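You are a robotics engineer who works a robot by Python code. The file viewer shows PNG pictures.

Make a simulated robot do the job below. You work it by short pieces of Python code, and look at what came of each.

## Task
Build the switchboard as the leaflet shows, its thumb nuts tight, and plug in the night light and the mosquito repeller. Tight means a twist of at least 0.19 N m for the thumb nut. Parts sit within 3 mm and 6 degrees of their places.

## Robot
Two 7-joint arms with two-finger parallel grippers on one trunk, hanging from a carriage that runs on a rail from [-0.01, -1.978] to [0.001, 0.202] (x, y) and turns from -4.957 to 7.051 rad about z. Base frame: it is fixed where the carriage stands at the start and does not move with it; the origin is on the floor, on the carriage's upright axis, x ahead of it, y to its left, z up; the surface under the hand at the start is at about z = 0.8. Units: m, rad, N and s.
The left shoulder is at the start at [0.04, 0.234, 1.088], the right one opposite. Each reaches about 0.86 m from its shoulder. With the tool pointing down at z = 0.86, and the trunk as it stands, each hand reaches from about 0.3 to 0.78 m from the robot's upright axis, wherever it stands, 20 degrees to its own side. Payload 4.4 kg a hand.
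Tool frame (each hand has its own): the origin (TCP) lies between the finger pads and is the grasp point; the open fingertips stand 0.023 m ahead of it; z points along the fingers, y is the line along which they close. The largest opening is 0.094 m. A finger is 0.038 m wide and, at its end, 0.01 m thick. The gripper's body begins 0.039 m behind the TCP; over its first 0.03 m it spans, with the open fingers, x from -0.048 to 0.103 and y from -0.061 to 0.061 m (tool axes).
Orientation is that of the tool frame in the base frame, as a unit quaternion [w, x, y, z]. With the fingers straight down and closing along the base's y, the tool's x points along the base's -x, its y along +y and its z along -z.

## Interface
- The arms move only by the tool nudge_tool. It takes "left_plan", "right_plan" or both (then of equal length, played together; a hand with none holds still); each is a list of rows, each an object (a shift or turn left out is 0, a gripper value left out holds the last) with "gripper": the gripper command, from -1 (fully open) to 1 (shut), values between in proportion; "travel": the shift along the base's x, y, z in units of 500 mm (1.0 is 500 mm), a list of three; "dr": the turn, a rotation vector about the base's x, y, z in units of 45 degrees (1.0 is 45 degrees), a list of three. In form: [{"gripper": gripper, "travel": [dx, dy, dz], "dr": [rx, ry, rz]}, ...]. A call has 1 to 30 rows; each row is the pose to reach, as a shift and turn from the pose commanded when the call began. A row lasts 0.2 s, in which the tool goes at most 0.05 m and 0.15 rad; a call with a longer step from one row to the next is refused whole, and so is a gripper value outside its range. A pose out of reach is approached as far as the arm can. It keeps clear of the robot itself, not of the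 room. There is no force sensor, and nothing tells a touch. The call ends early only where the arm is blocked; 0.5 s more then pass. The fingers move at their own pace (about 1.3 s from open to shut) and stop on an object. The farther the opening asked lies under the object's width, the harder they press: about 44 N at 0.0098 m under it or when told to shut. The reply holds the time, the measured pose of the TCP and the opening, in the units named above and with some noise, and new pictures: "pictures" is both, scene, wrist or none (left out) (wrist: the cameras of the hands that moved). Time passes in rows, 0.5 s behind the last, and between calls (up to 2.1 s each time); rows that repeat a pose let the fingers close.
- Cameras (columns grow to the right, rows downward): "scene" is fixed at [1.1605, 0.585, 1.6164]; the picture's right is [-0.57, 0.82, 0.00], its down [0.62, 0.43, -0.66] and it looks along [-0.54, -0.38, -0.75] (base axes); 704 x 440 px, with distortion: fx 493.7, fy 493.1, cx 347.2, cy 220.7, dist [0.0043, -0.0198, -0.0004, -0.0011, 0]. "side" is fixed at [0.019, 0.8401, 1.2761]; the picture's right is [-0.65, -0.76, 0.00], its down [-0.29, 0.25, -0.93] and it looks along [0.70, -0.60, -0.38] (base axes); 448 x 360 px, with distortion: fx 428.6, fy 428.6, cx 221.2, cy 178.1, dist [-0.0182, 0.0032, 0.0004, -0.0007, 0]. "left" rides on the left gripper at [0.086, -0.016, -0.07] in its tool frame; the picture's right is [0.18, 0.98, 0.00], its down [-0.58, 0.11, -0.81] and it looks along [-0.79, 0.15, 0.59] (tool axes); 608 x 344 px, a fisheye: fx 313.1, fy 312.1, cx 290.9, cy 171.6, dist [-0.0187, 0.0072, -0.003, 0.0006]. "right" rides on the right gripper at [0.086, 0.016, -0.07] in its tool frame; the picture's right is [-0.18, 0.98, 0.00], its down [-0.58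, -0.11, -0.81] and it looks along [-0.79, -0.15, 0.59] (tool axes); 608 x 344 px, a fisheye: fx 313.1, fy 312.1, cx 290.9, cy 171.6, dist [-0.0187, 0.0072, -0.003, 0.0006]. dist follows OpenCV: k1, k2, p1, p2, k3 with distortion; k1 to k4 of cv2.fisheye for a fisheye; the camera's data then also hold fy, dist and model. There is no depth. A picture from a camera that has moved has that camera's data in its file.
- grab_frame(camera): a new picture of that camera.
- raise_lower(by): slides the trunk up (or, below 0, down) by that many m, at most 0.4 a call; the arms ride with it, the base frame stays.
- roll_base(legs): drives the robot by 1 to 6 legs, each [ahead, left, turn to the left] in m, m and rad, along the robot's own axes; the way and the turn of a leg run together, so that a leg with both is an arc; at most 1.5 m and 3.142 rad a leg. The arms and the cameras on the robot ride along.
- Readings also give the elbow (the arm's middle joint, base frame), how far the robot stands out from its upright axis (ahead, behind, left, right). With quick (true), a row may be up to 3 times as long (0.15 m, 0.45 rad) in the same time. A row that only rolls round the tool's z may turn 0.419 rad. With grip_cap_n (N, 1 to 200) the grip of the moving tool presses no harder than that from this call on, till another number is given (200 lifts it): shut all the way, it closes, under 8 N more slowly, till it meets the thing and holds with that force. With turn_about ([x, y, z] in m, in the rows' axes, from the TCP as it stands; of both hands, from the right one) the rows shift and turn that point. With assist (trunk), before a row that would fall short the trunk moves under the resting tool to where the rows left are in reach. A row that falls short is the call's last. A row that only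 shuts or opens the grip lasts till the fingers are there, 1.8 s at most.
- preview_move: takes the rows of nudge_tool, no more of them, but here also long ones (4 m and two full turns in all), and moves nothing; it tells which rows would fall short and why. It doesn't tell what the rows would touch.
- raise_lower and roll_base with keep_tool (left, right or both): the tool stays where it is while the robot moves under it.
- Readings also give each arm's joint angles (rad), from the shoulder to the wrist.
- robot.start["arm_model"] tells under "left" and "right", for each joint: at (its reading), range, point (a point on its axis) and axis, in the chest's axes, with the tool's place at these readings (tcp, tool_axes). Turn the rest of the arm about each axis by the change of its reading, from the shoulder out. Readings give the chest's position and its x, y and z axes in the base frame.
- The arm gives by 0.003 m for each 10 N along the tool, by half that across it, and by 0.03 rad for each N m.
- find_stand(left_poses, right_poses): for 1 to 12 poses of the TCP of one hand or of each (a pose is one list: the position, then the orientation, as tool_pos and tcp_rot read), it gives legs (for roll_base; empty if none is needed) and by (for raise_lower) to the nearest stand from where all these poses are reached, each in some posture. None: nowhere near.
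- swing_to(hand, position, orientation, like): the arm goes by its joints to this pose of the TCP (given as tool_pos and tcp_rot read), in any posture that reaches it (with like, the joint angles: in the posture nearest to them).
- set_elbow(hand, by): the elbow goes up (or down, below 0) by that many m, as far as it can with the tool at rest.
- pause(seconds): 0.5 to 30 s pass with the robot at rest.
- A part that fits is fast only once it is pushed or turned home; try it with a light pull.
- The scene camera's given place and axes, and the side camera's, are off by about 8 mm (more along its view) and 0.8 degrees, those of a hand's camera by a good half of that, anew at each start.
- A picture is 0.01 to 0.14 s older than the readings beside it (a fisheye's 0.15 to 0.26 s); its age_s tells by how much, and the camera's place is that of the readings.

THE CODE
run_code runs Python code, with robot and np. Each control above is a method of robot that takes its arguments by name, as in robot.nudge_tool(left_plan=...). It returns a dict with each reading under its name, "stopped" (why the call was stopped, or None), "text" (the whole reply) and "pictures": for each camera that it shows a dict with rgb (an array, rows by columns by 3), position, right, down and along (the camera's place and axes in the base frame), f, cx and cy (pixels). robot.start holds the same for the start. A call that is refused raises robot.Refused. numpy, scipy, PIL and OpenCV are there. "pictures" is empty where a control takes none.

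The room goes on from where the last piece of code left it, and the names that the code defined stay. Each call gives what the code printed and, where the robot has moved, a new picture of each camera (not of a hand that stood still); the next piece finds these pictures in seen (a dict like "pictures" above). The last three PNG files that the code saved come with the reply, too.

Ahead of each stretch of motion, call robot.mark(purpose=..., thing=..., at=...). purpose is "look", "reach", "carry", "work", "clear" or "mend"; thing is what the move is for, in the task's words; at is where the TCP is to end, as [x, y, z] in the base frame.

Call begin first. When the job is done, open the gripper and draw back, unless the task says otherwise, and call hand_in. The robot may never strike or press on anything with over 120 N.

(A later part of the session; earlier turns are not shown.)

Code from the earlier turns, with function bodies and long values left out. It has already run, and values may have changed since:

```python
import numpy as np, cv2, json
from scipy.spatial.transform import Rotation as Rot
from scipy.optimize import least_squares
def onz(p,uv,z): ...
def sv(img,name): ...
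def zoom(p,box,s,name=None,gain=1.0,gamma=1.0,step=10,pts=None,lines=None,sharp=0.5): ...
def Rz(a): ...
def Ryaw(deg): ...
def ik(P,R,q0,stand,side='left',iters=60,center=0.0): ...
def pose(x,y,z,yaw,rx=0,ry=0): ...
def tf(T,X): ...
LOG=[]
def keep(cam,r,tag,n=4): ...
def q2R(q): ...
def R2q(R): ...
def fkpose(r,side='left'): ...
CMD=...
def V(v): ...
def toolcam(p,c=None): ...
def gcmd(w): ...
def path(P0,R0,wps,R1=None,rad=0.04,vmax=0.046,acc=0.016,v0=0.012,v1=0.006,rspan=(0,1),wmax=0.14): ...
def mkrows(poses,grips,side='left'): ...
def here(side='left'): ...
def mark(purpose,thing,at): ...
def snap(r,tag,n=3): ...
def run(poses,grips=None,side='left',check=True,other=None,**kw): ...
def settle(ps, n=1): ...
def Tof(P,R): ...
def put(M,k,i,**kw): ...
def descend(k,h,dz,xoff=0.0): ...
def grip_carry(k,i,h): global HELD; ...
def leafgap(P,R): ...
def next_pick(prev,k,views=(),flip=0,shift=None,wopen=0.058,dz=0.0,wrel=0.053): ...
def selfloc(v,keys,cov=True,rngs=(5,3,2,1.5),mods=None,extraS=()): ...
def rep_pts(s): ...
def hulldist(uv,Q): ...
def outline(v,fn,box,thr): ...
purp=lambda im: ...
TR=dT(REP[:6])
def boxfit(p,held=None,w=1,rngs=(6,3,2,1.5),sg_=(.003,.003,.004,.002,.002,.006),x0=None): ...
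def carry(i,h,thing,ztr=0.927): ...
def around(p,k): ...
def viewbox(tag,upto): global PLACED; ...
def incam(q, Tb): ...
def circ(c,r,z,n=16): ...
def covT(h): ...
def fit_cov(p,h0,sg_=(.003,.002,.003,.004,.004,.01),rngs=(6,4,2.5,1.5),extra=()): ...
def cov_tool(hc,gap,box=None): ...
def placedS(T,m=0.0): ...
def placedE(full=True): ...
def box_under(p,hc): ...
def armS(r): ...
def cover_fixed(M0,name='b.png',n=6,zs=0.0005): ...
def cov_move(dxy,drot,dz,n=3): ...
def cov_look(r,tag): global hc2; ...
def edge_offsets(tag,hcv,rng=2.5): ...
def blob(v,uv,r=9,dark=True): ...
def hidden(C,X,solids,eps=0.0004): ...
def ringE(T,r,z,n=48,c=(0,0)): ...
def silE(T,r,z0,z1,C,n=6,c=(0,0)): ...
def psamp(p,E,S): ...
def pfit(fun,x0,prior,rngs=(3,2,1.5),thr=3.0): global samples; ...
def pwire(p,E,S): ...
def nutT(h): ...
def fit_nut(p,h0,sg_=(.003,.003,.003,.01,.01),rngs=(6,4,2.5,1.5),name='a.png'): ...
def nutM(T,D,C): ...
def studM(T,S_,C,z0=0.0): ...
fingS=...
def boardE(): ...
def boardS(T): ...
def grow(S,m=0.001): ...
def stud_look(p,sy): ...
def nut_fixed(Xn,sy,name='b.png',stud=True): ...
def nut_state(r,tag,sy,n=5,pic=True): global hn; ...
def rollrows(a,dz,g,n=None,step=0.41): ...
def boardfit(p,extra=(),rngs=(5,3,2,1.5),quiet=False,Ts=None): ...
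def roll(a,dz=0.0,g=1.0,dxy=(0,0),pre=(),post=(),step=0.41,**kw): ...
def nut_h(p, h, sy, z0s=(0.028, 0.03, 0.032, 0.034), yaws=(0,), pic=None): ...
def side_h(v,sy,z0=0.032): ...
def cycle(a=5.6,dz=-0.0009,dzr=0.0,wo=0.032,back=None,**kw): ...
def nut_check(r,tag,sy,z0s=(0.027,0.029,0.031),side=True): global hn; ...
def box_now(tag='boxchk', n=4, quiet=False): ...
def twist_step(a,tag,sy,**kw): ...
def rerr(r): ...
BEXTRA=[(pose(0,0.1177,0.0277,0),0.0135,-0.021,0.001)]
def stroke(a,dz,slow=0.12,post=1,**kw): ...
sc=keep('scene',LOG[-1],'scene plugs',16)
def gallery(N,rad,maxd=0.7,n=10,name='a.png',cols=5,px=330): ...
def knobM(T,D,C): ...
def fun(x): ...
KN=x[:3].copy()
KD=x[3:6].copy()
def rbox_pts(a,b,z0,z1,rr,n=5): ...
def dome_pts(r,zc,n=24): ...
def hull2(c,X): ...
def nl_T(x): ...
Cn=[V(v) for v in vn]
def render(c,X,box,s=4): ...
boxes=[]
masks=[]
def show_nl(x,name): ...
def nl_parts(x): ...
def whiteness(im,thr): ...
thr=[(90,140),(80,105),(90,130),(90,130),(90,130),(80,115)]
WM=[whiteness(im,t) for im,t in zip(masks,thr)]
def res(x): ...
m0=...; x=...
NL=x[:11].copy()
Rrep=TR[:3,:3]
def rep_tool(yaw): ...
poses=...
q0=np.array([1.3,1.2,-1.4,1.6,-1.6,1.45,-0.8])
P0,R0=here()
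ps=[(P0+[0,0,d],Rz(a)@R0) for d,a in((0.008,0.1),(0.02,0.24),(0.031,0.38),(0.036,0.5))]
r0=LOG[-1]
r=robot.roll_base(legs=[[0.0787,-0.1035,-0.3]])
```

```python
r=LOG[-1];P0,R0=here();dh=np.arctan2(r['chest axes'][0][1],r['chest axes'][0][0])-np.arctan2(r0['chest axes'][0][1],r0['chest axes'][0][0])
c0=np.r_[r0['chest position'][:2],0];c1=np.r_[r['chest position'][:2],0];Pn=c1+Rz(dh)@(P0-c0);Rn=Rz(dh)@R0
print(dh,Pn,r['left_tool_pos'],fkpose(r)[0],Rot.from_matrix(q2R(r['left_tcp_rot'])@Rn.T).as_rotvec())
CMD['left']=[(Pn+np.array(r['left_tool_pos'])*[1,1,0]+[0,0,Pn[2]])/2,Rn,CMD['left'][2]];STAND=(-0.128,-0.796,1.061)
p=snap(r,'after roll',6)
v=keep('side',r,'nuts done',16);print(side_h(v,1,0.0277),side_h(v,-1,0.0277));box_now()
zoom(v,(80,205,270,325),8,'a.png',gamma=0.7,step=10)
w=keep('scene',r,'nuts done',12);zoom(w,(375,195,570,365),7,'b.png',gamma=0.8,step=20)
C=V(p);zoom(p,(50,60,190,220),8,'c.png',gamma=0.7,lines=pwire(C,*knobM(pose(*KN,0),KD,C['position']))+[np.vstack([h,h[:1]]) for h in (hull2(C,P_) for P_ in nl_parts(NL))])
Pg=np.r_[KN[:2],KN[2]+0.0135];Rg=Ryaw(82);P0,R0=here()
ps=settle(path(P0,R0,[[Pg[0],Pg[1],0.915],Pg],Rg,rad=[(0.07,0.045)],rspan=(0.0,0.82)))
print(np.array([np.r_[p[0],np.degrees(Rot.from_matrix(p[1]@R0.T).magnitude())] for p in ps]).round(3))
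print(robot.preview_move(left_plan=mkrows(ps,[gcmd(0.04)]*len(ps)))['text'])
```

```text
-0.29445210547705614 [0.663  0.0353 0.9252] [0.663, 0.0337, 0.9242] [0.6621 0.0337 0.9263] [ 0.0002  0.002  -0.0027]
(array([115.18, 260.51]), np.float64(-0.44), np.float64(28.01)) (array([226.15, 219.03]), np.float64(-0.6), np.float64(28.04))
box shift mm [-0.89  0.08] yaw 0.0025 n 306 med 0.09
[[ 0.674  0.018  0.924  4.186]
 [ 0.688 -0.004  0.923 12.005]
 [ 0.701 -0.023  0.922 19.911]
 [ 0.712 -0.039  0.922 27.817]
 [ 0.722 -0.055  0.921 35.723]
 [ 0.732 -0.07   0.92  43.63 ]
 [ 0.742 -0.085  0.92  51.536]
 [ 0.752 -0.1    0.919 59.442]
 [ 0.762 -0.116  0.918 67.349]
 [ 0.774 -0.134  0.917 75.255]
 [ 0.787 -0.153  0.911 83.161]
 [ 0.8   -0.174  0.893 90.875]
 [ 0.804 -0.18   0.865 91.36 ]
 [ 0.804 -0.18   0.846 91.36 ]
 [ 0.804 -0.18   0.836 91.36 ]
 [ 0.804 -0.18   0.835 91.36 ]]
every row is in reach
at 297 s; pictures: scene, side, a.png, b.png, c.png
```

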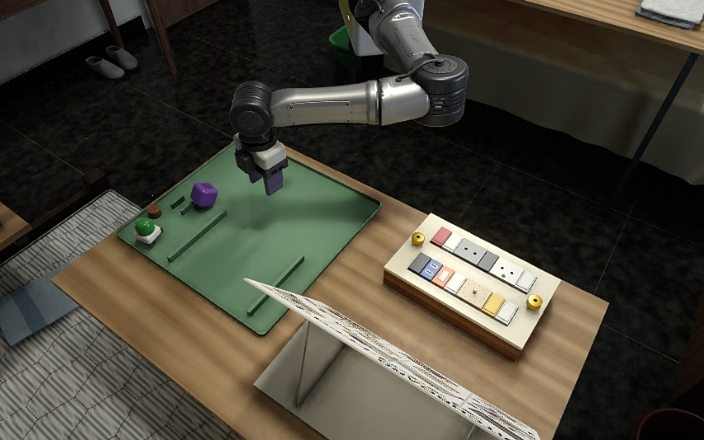

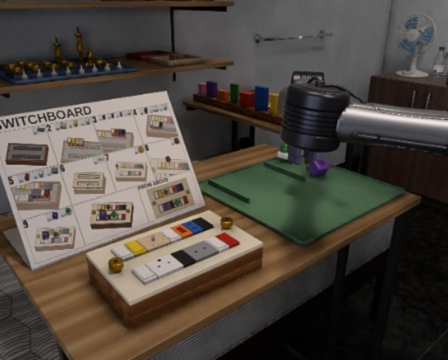

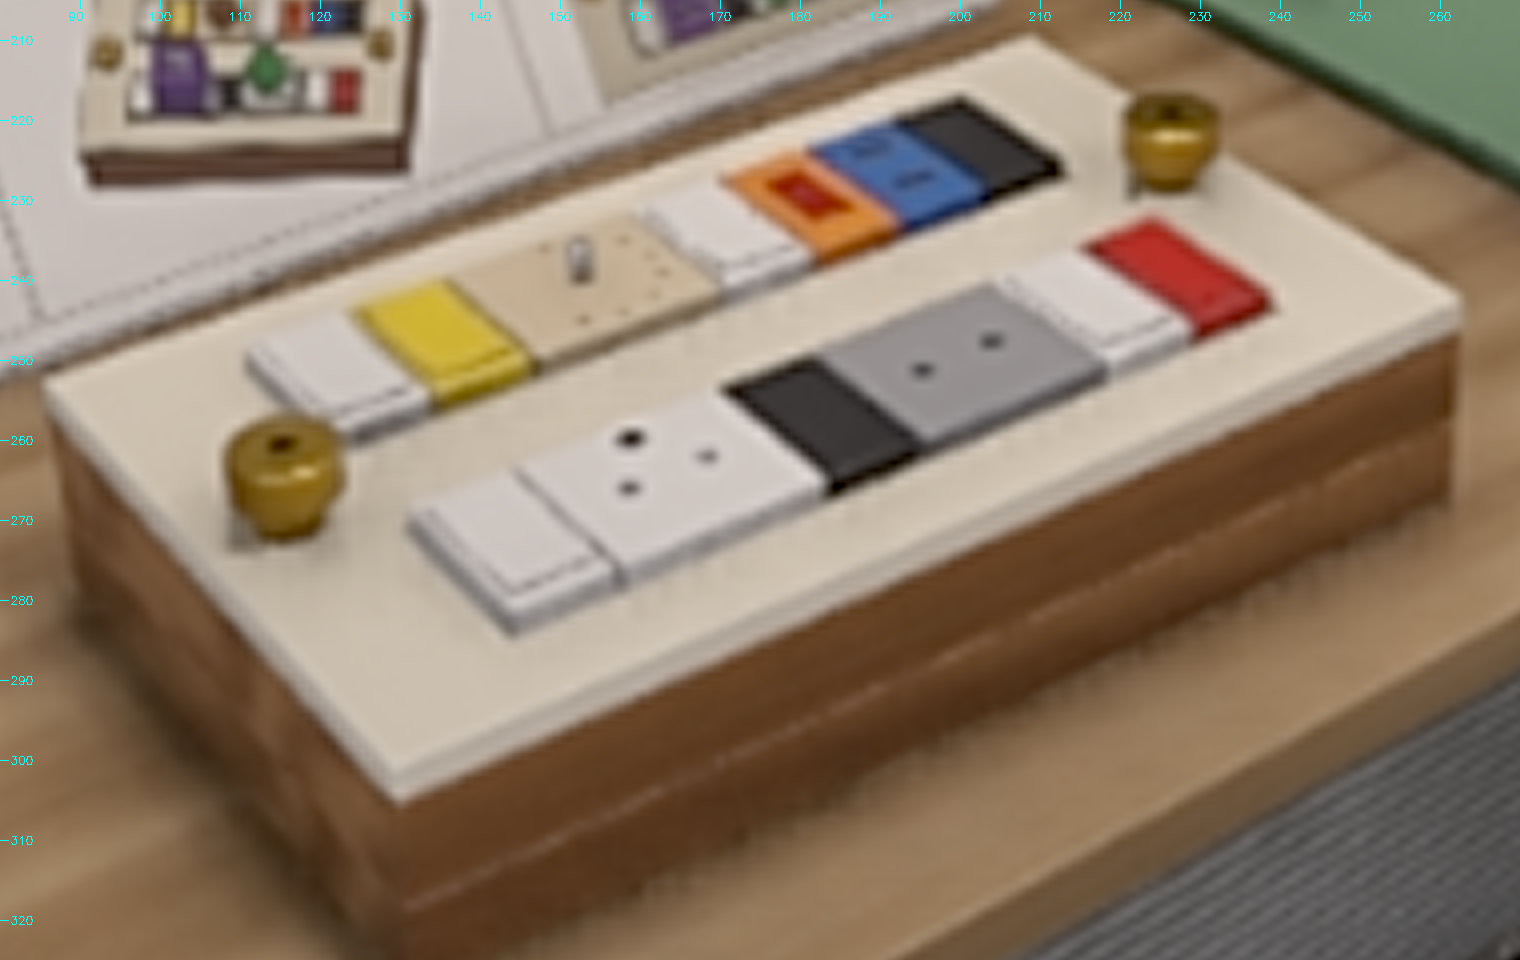

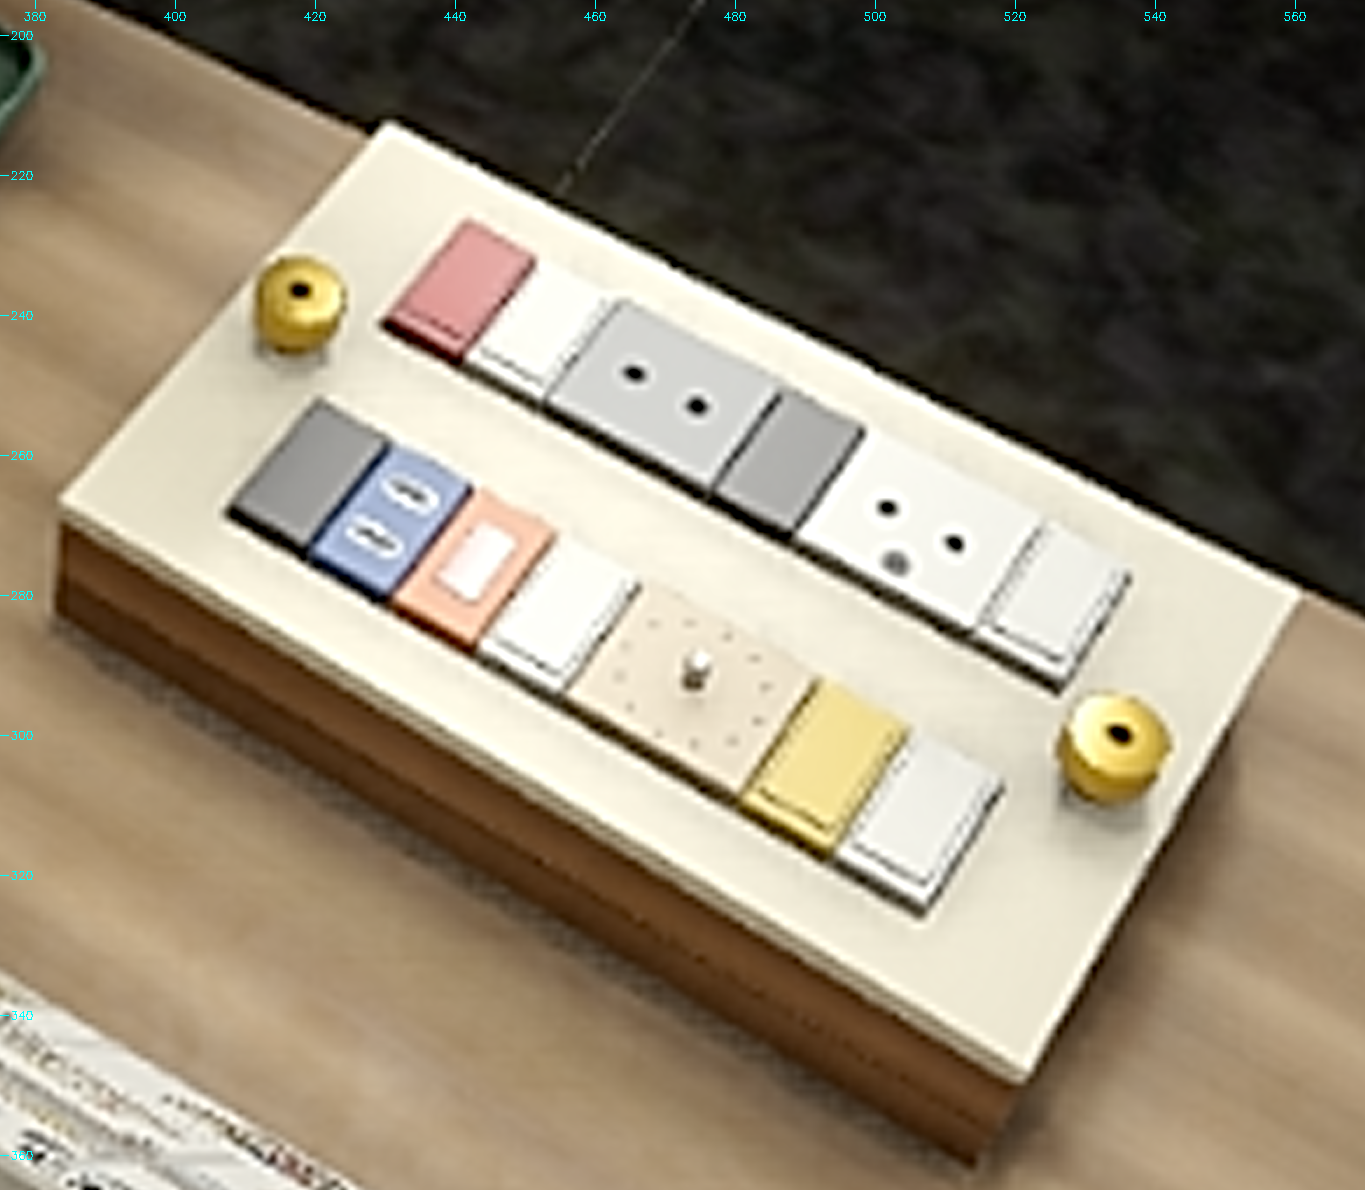

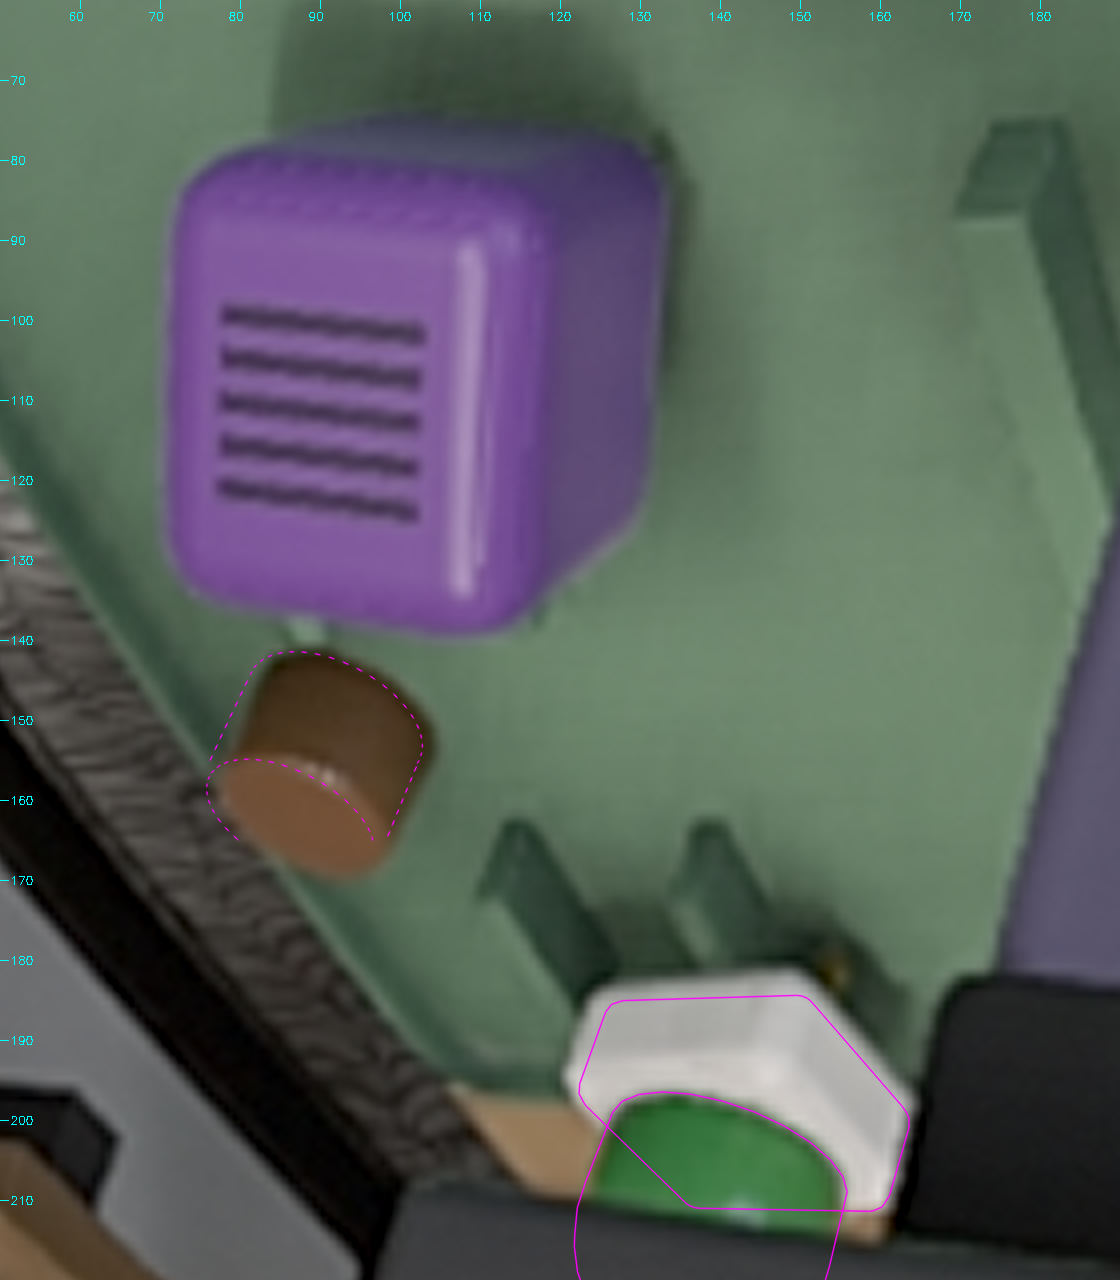

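```python
mark('reach','knob',Pg);r=run(ps,gcmd(0.042))
p=snap(r,'around knob',8)
def fit_knob(p,h0,sg_=(.003,.003,.003,.004,.004),rngs=(6,4,2.5,1.5),name='a.png',free=False):
    h0=np.array(h0,float);tc=toolcam(p)
    def fun(h):
        E,S=knobM(nutT(h),h[5:8] if free else KD,tc['position']);return [(tc,E,S+fingS(np.eye(4),p['w'],0.0005))]
    if free: h0=np.r_[h0[:5],KD];sg_=list(sg_)+[0.0005,0.001,0.0005]
    h,I=pfit(fun,h0,lambda h:(h-h0)/sg_,rngs=rngs,thr=1.5)
    print('knob in hand mm',(h[:3]*1000).round(2),'tilt',h[3:5].round(3),(h[5:]*1000).round(2),'n',I['n'],'med',round(I['med'],2),'sd',(I['sd']*1000).round(2))
    if name: zoom(p,(200,40,400,220),6,name,gamma=0.6,step=20,lines=pwire(*fun(h)[0]))
    return h
hk=fit_knob(p,[0,0,0.014,0,0]);hk2=fit_knob(p,np.r_[hk[:2],0.0138,0,0],sg_=(.003,.003,.0003,.004,.004),rngs=(4,2.5,1.5),free=True)
zoom(p,(0,0,608,260),2.8,'b.png',gamma=0.65,step=20)
```

```text
16 rows | stopped None | t 300.3 | pos [0.8039, -0.181, 0.8411] err mm [-0.1 -1.1  6.1] rot err [ 0.001 -0.01   0.001] w 0.0418 
   q [1.11, 0.897, -0.843, 1.047, -2.007, 1.719, -0.902] el [0.5584, 0.0337, 0.9639] chest z 1.0593
knob in hand mm [-0.82  0.12 19.33] tilt [-0.  0.] [] n 35 med 0.16 sd [0.4  0.1  0.51 3.82 3.96]
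knob in hand mm [-0.67 -0.   13.82] tilt [ 0.001 -0.   ] [13.53 17.49  0.71] n 24 med 0.16 sd [0.81 0.18 0.3  3.84 3.99 0.15 0.84 0.22]
at 300 s; pictures: scene, left, side, a.png, b.png
```

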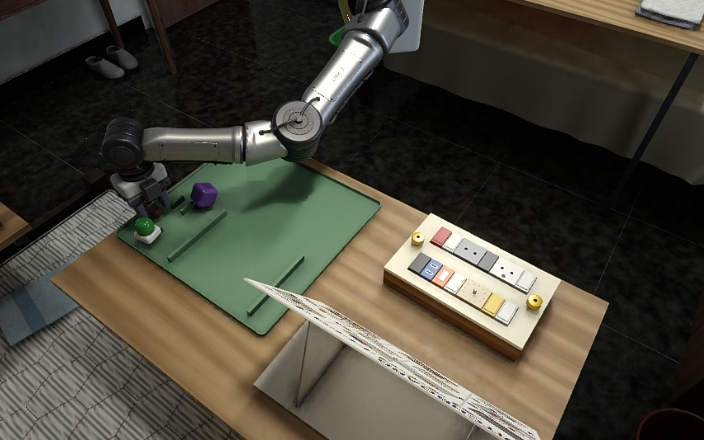

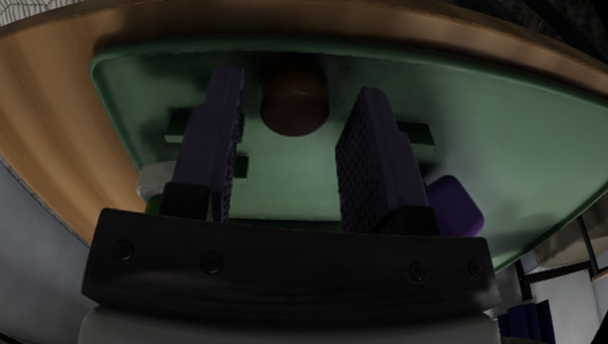

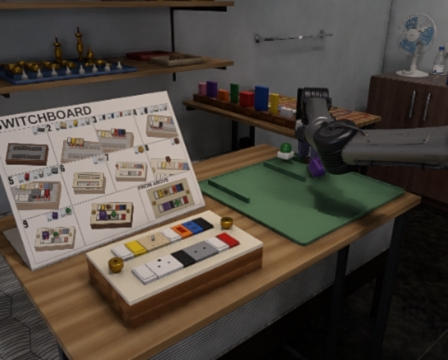

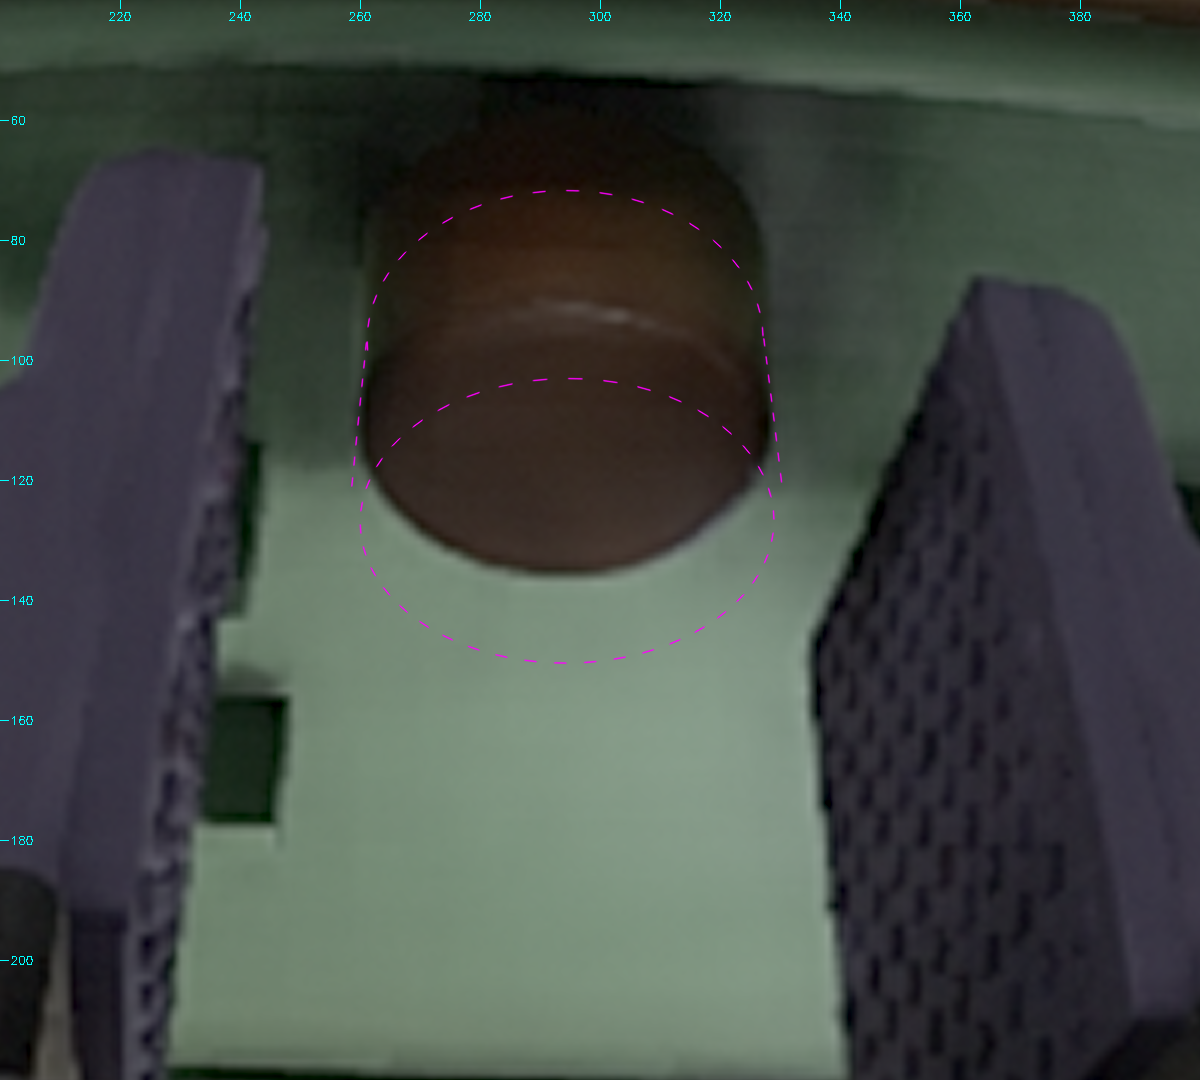

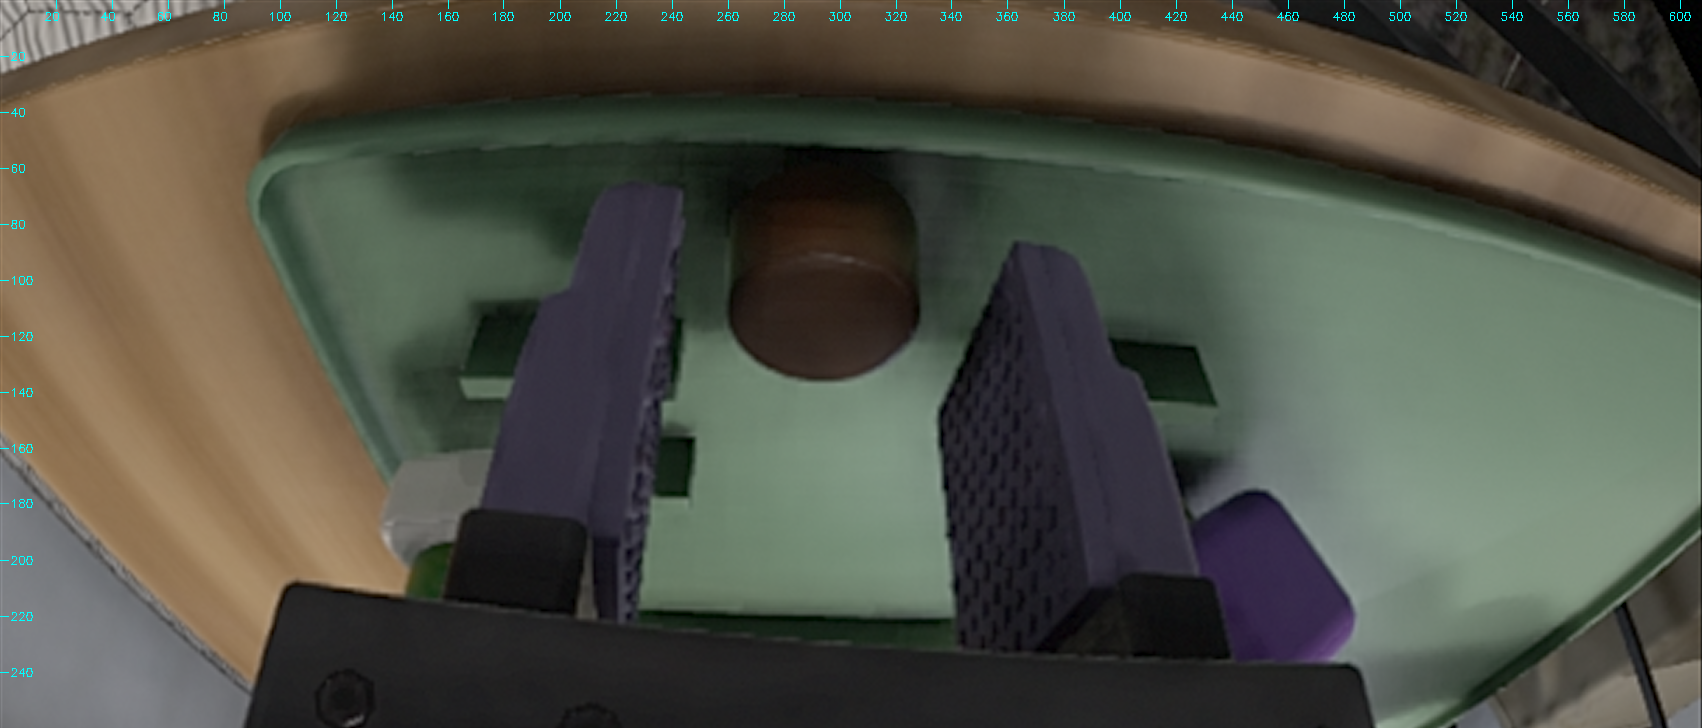

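```python
C=V(p);print(fkpose(LOG[-1])[0],p['T'][:3,3])
zoom(p,(130,50,340,215),8,'a.png',gamma=0.55,step=10)
for z in(0.816,0.818):
    print(z,onz(C,[(165,134.5),(167,142),(241,143),(247.5,177),(401,145),(434,144)],z).round(4))
print('floor',onz(C,[(172,111),(243.5,114),(248,156.5),(427,123)],0.804).round(4))
Tt=p['T'];w=LOG[-1]['left_width']
print('finger +x corners',tf(Tt,np.array([[sx*0.019,-(w/2+t),0.023] for sx in(1,-1) for t in(0,0.01)])).round(4))
print('finger -x corners',tf(Tt,np.array([[sx*0.019,(w/2+t),0.023] for sx in(1,-1) for t in(0,0.01)])).round(4))
w_=keep('scene',LOG[-1],'scene knob',10);C2=V(w_)
zoom(w_,(110,160,230,260),12,'b.png',gamma=0.6,step=10,lines=[np.vstack([h,h[:1]]) for h in (hull2(C2,P_) for P_ in nl_parts(NL))])
hk=fit_knob(p,[0,0,0.0205,0,0],rngs=(4,2.5,1.5),name='c.png')
```

```text
[ 0.8053 -0.1802  0.8412] [ 0.804  -0.1805  0.8422]
0.816 [[ 0.8633 -0.1609  0.816 ]
 [ 0.8638 -0.1556  0.816 ]
 [ 0.8274 -0.156   0.816 ]
 [ 0.8262 -0.1285  0.816 ]
 [ 0.7527 -0.1597  0.816 ]
 [ 0.7357 -0.162   0.816 ]]
0.818 [[ 0.8622 -0.1632  0.818 ]
 [ 0.8626 -0.1579  0.818 ]
 [ 0.827  -0.1583  0.818 ]
 [ 0.8258 -0.1315  0.818 ]
 [ 0.7539 -0.1619  0.818 ]
 [ 0.7373 -0.1643  0.818 ]]
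floor [[ 0.8622 -0.1646  0.804 ]
 [ 0.8271 -0.1629  0.804 ]
 [ 0.8269 -0.1308  0.804 ]
 [ 0.7369 -0.1641  0.804 ]]
finger +x corners [[ 0.8223 -0.2022  0.8194]
 [ 0.8322 -0.2036  0.8195]
 [ 0.8275 -0.1646  0.8195]
 [ 0.8374 -0.1659  0.8196]]
finger -x corners [[ 0.7809 -0.1964  0.819 ]
 [ 0.771  -0.195   0.8189]
 [ 0.7861 -0.1588  0.8191]
 [ 0.7762 -0.1574  0.819 ]]
knob in hand mm [ 2.37 -0.71 18.93] tilt [-0.001 -0.001] [] n 46 med 0.16 sd [0.34 0.09 0.3  3.72 3.94]
at 300 s; pictures: a.png, b.png, c.png
```

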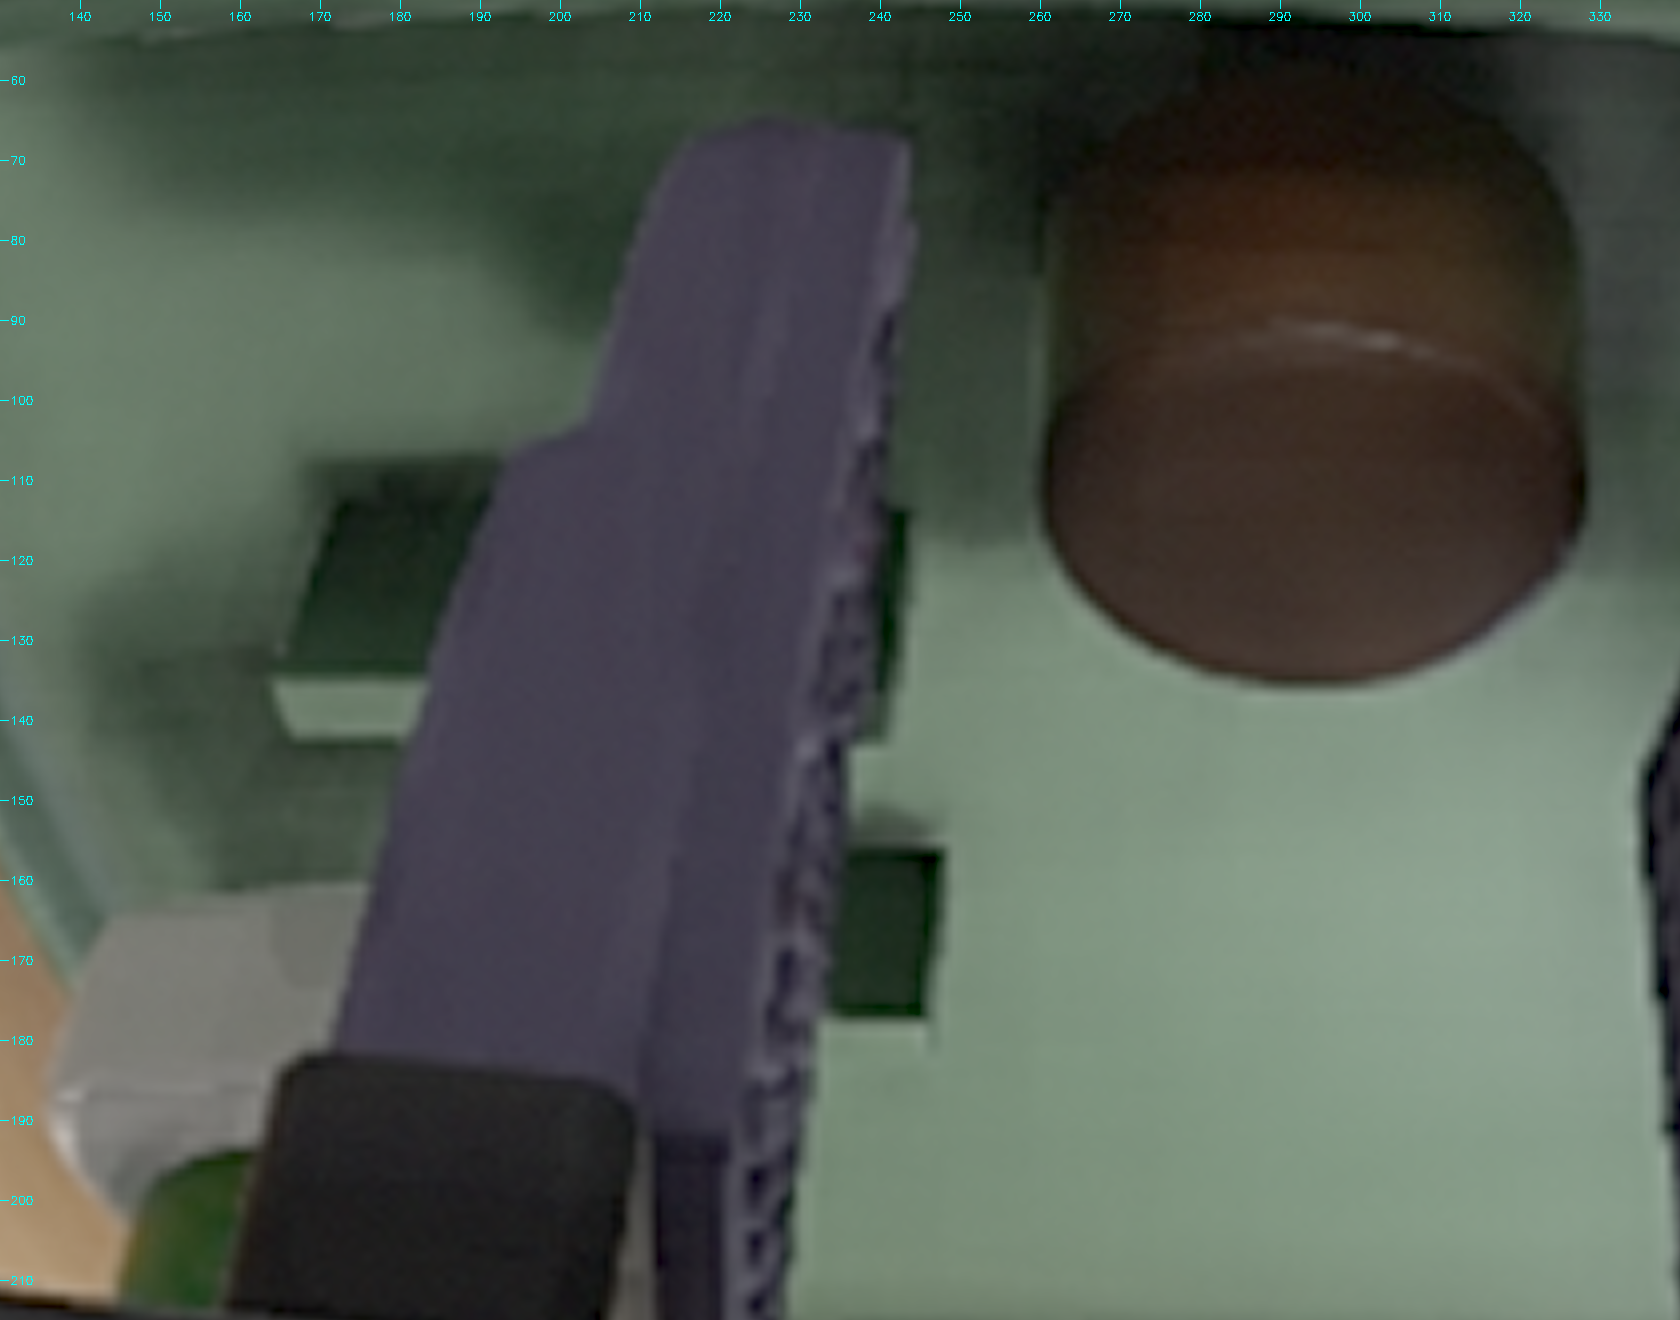

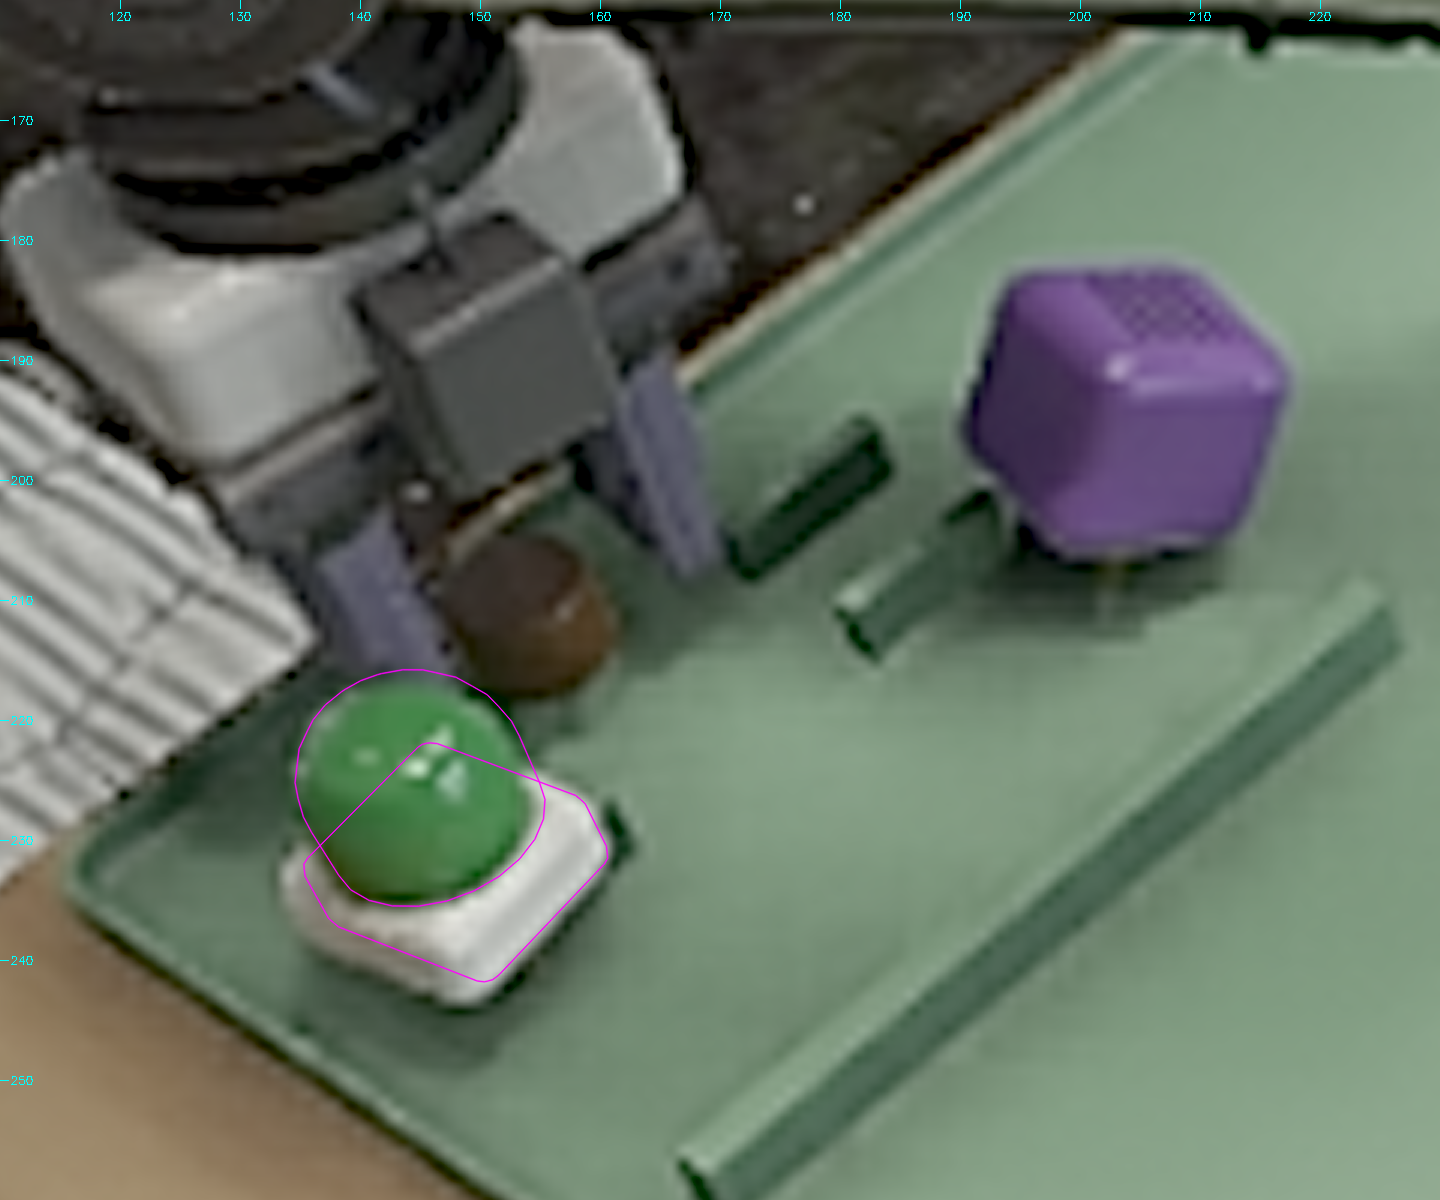

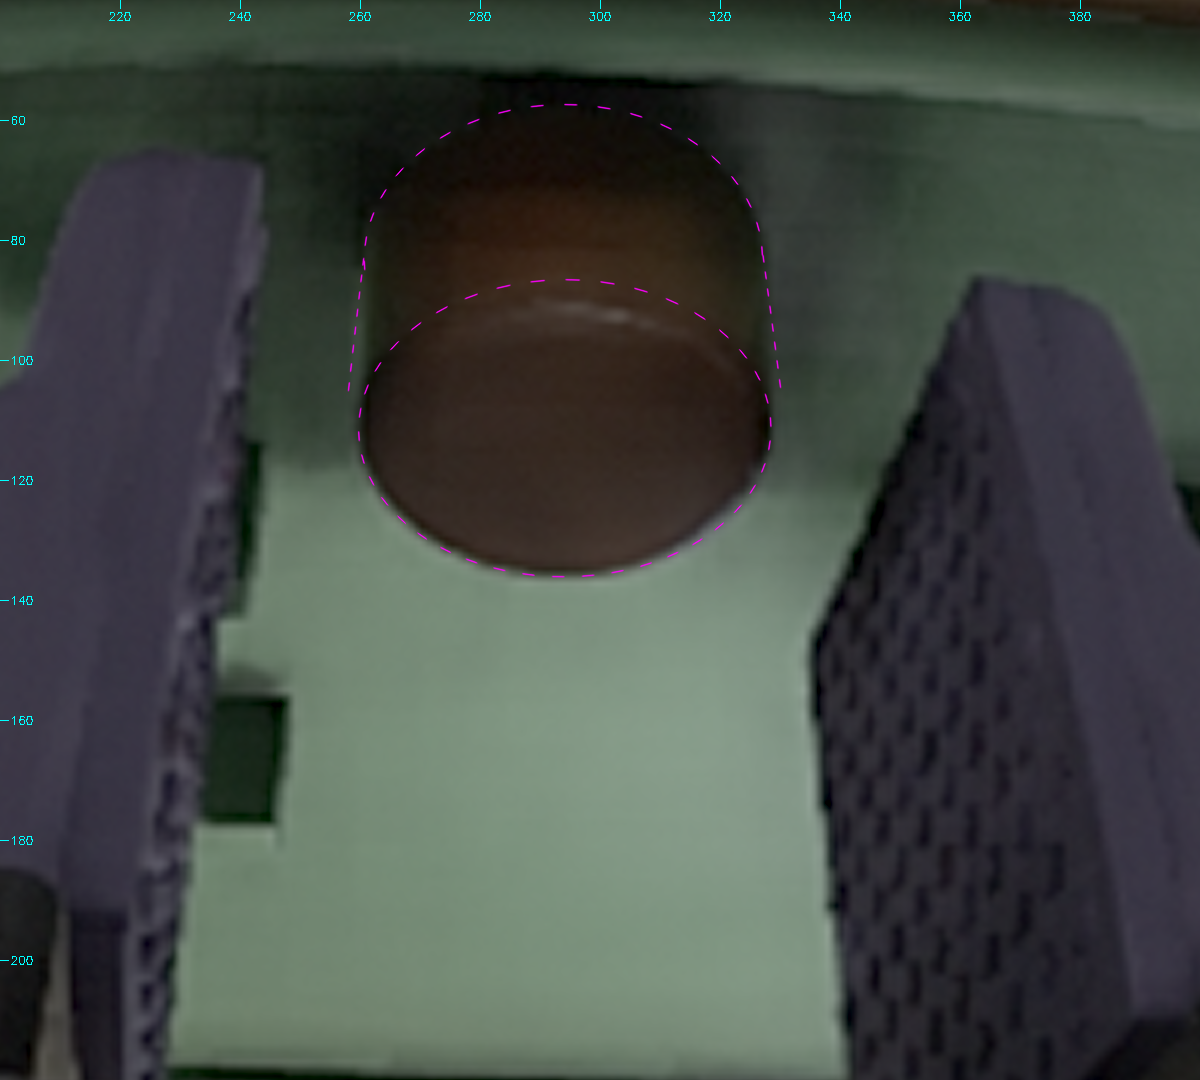

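```python
for z in(0.809,0.811,0.813): print(z,'hand',onz(C,[(240,51),(294,52)],z).round(4)[:,1],'scene',onz(V(sc),[(141,209.6)],z).round(4)[:,1])
P0,R0=here();P1=np.array([0.8040,-0.1820,0.8345]);R1=Ryaw(80)
mark('mend','knob',P1)
ps=[(np.r_[P0[:2],0.8425],R0),(np.r_[P1[:2],0.843],R1),(np.r_[P1[:2],0.8395],R1),(np.r_[P1[:2],0.8355],R1),(P1,R1),(P1,R1)]
r=run(ps,gcmd(0.036));print(fkpose(r)[0])
p=snap(r,'around knob 2',8);KD=np.array([0.0136,0.0175,0.0015]);hk=fit_knob(p,[-0.001,0,0.0135,0,0],rngs=(4,2.5,1.5),name='a.png')
```

```text
0.809 hand [-0.2011 -0.2012] scene [-0.2091]
0.811 hand [-0.2023 -0.2024] scene [-0.2071]
0.813 hand [-0.2036 -0.2037] scene [-0.2051]
6 rows | stopped None | t 301.6 | pos [0.8046, -0.183, 0.8346] err mm [ 0.6 -1.   0.1] rot err [-0.002 -0.004  0.   ] w 0.0365 
   q [1.108, 0.888, -0.848, 1.03, -2.0, 1.707, -0.944] el [0.5573, 0.0304, 0.9649] chest z 1.0591
[ 0.8048 -0.1836  0.8347]
knob in hand mm [ 1.55 -0.83 10.55] tilt [-0.     0.002] [] n 49 med 0.16 sd [0.36 0.08 0.3  3.74 3.73]
at 302 s; pictures: scene, left, side, a.png
```

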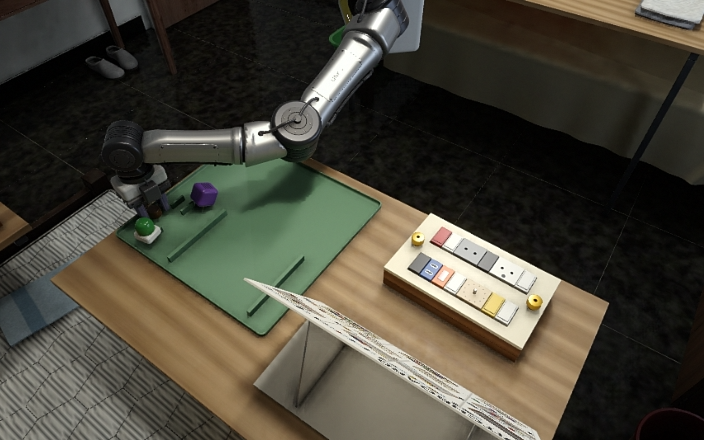

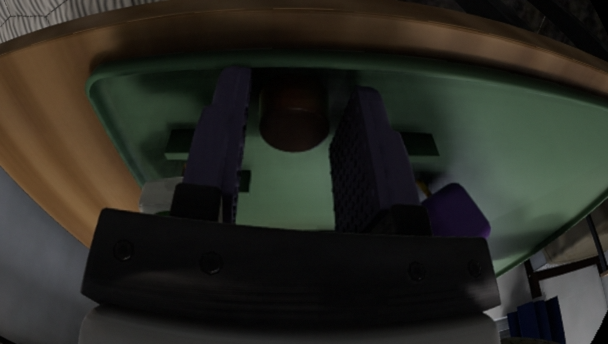

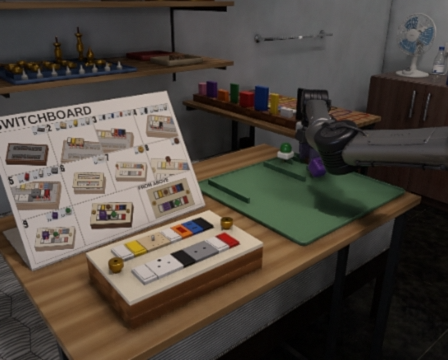

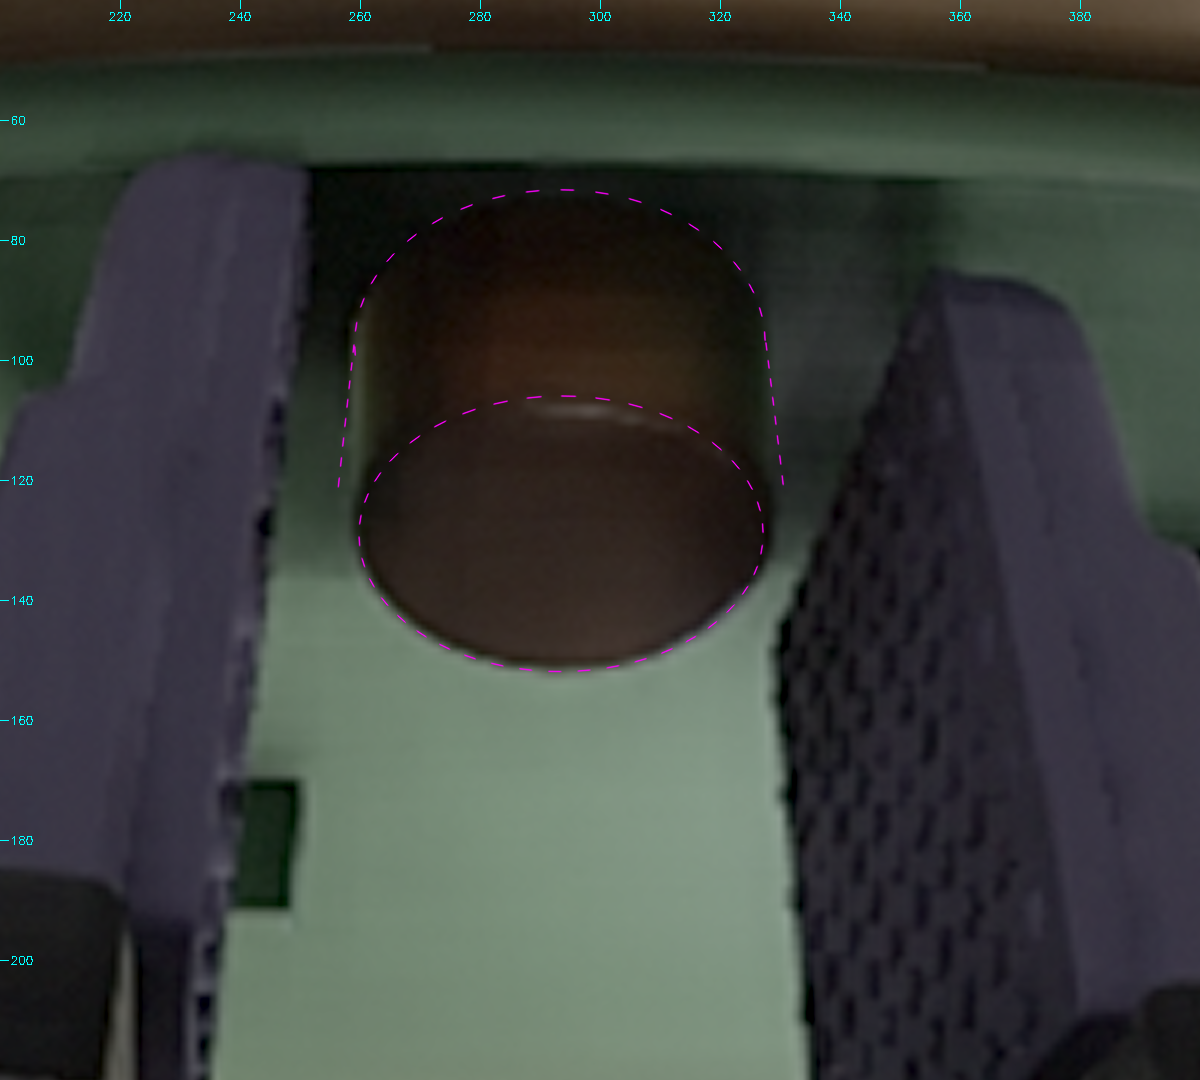

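```python
mark('reach','knob',here()[0]);r=run([here()],1.0)
p=snap(r,'grip knob',8);zoom(p,(0,0,608,260),2.8,'b.png',gamma=0.55,step=20)
hk=fit_knob(p,[-0.001,0,0.0132,0,0],sg_=(.003,.003,.0003,.004,.004),rngs=(3,2,1.5),free=True)
zoom(p,(390,120,510,245),10,'c.png',gamma=0.45,step=10)
```

```text
1 rows | stopped None | t 302.4 | pos [0.8045, -0.1828, 0.8345] err mm [ 0.5 -0.8  0. ] rot err [-0.002 -0.004  0.   ] w 0.0264 
   q [1.108, 0.888, -0.848, 1.03, -2.0, 1.707, -0.944] el [0.5573, 0.0304, 0.9649] chest z 1.0599
knob in hand mm [-1.51 -0.09 13.16] tilt [-0.     0.001] [13.88 18.33  1.38] n 38 med 0.14 sd [0.33 0.1  0.3  3.89 3.84 0.15 0.44 0.2 ]
at 302 s; pictures: scene, left, side, b.png, a.png, c.png
```

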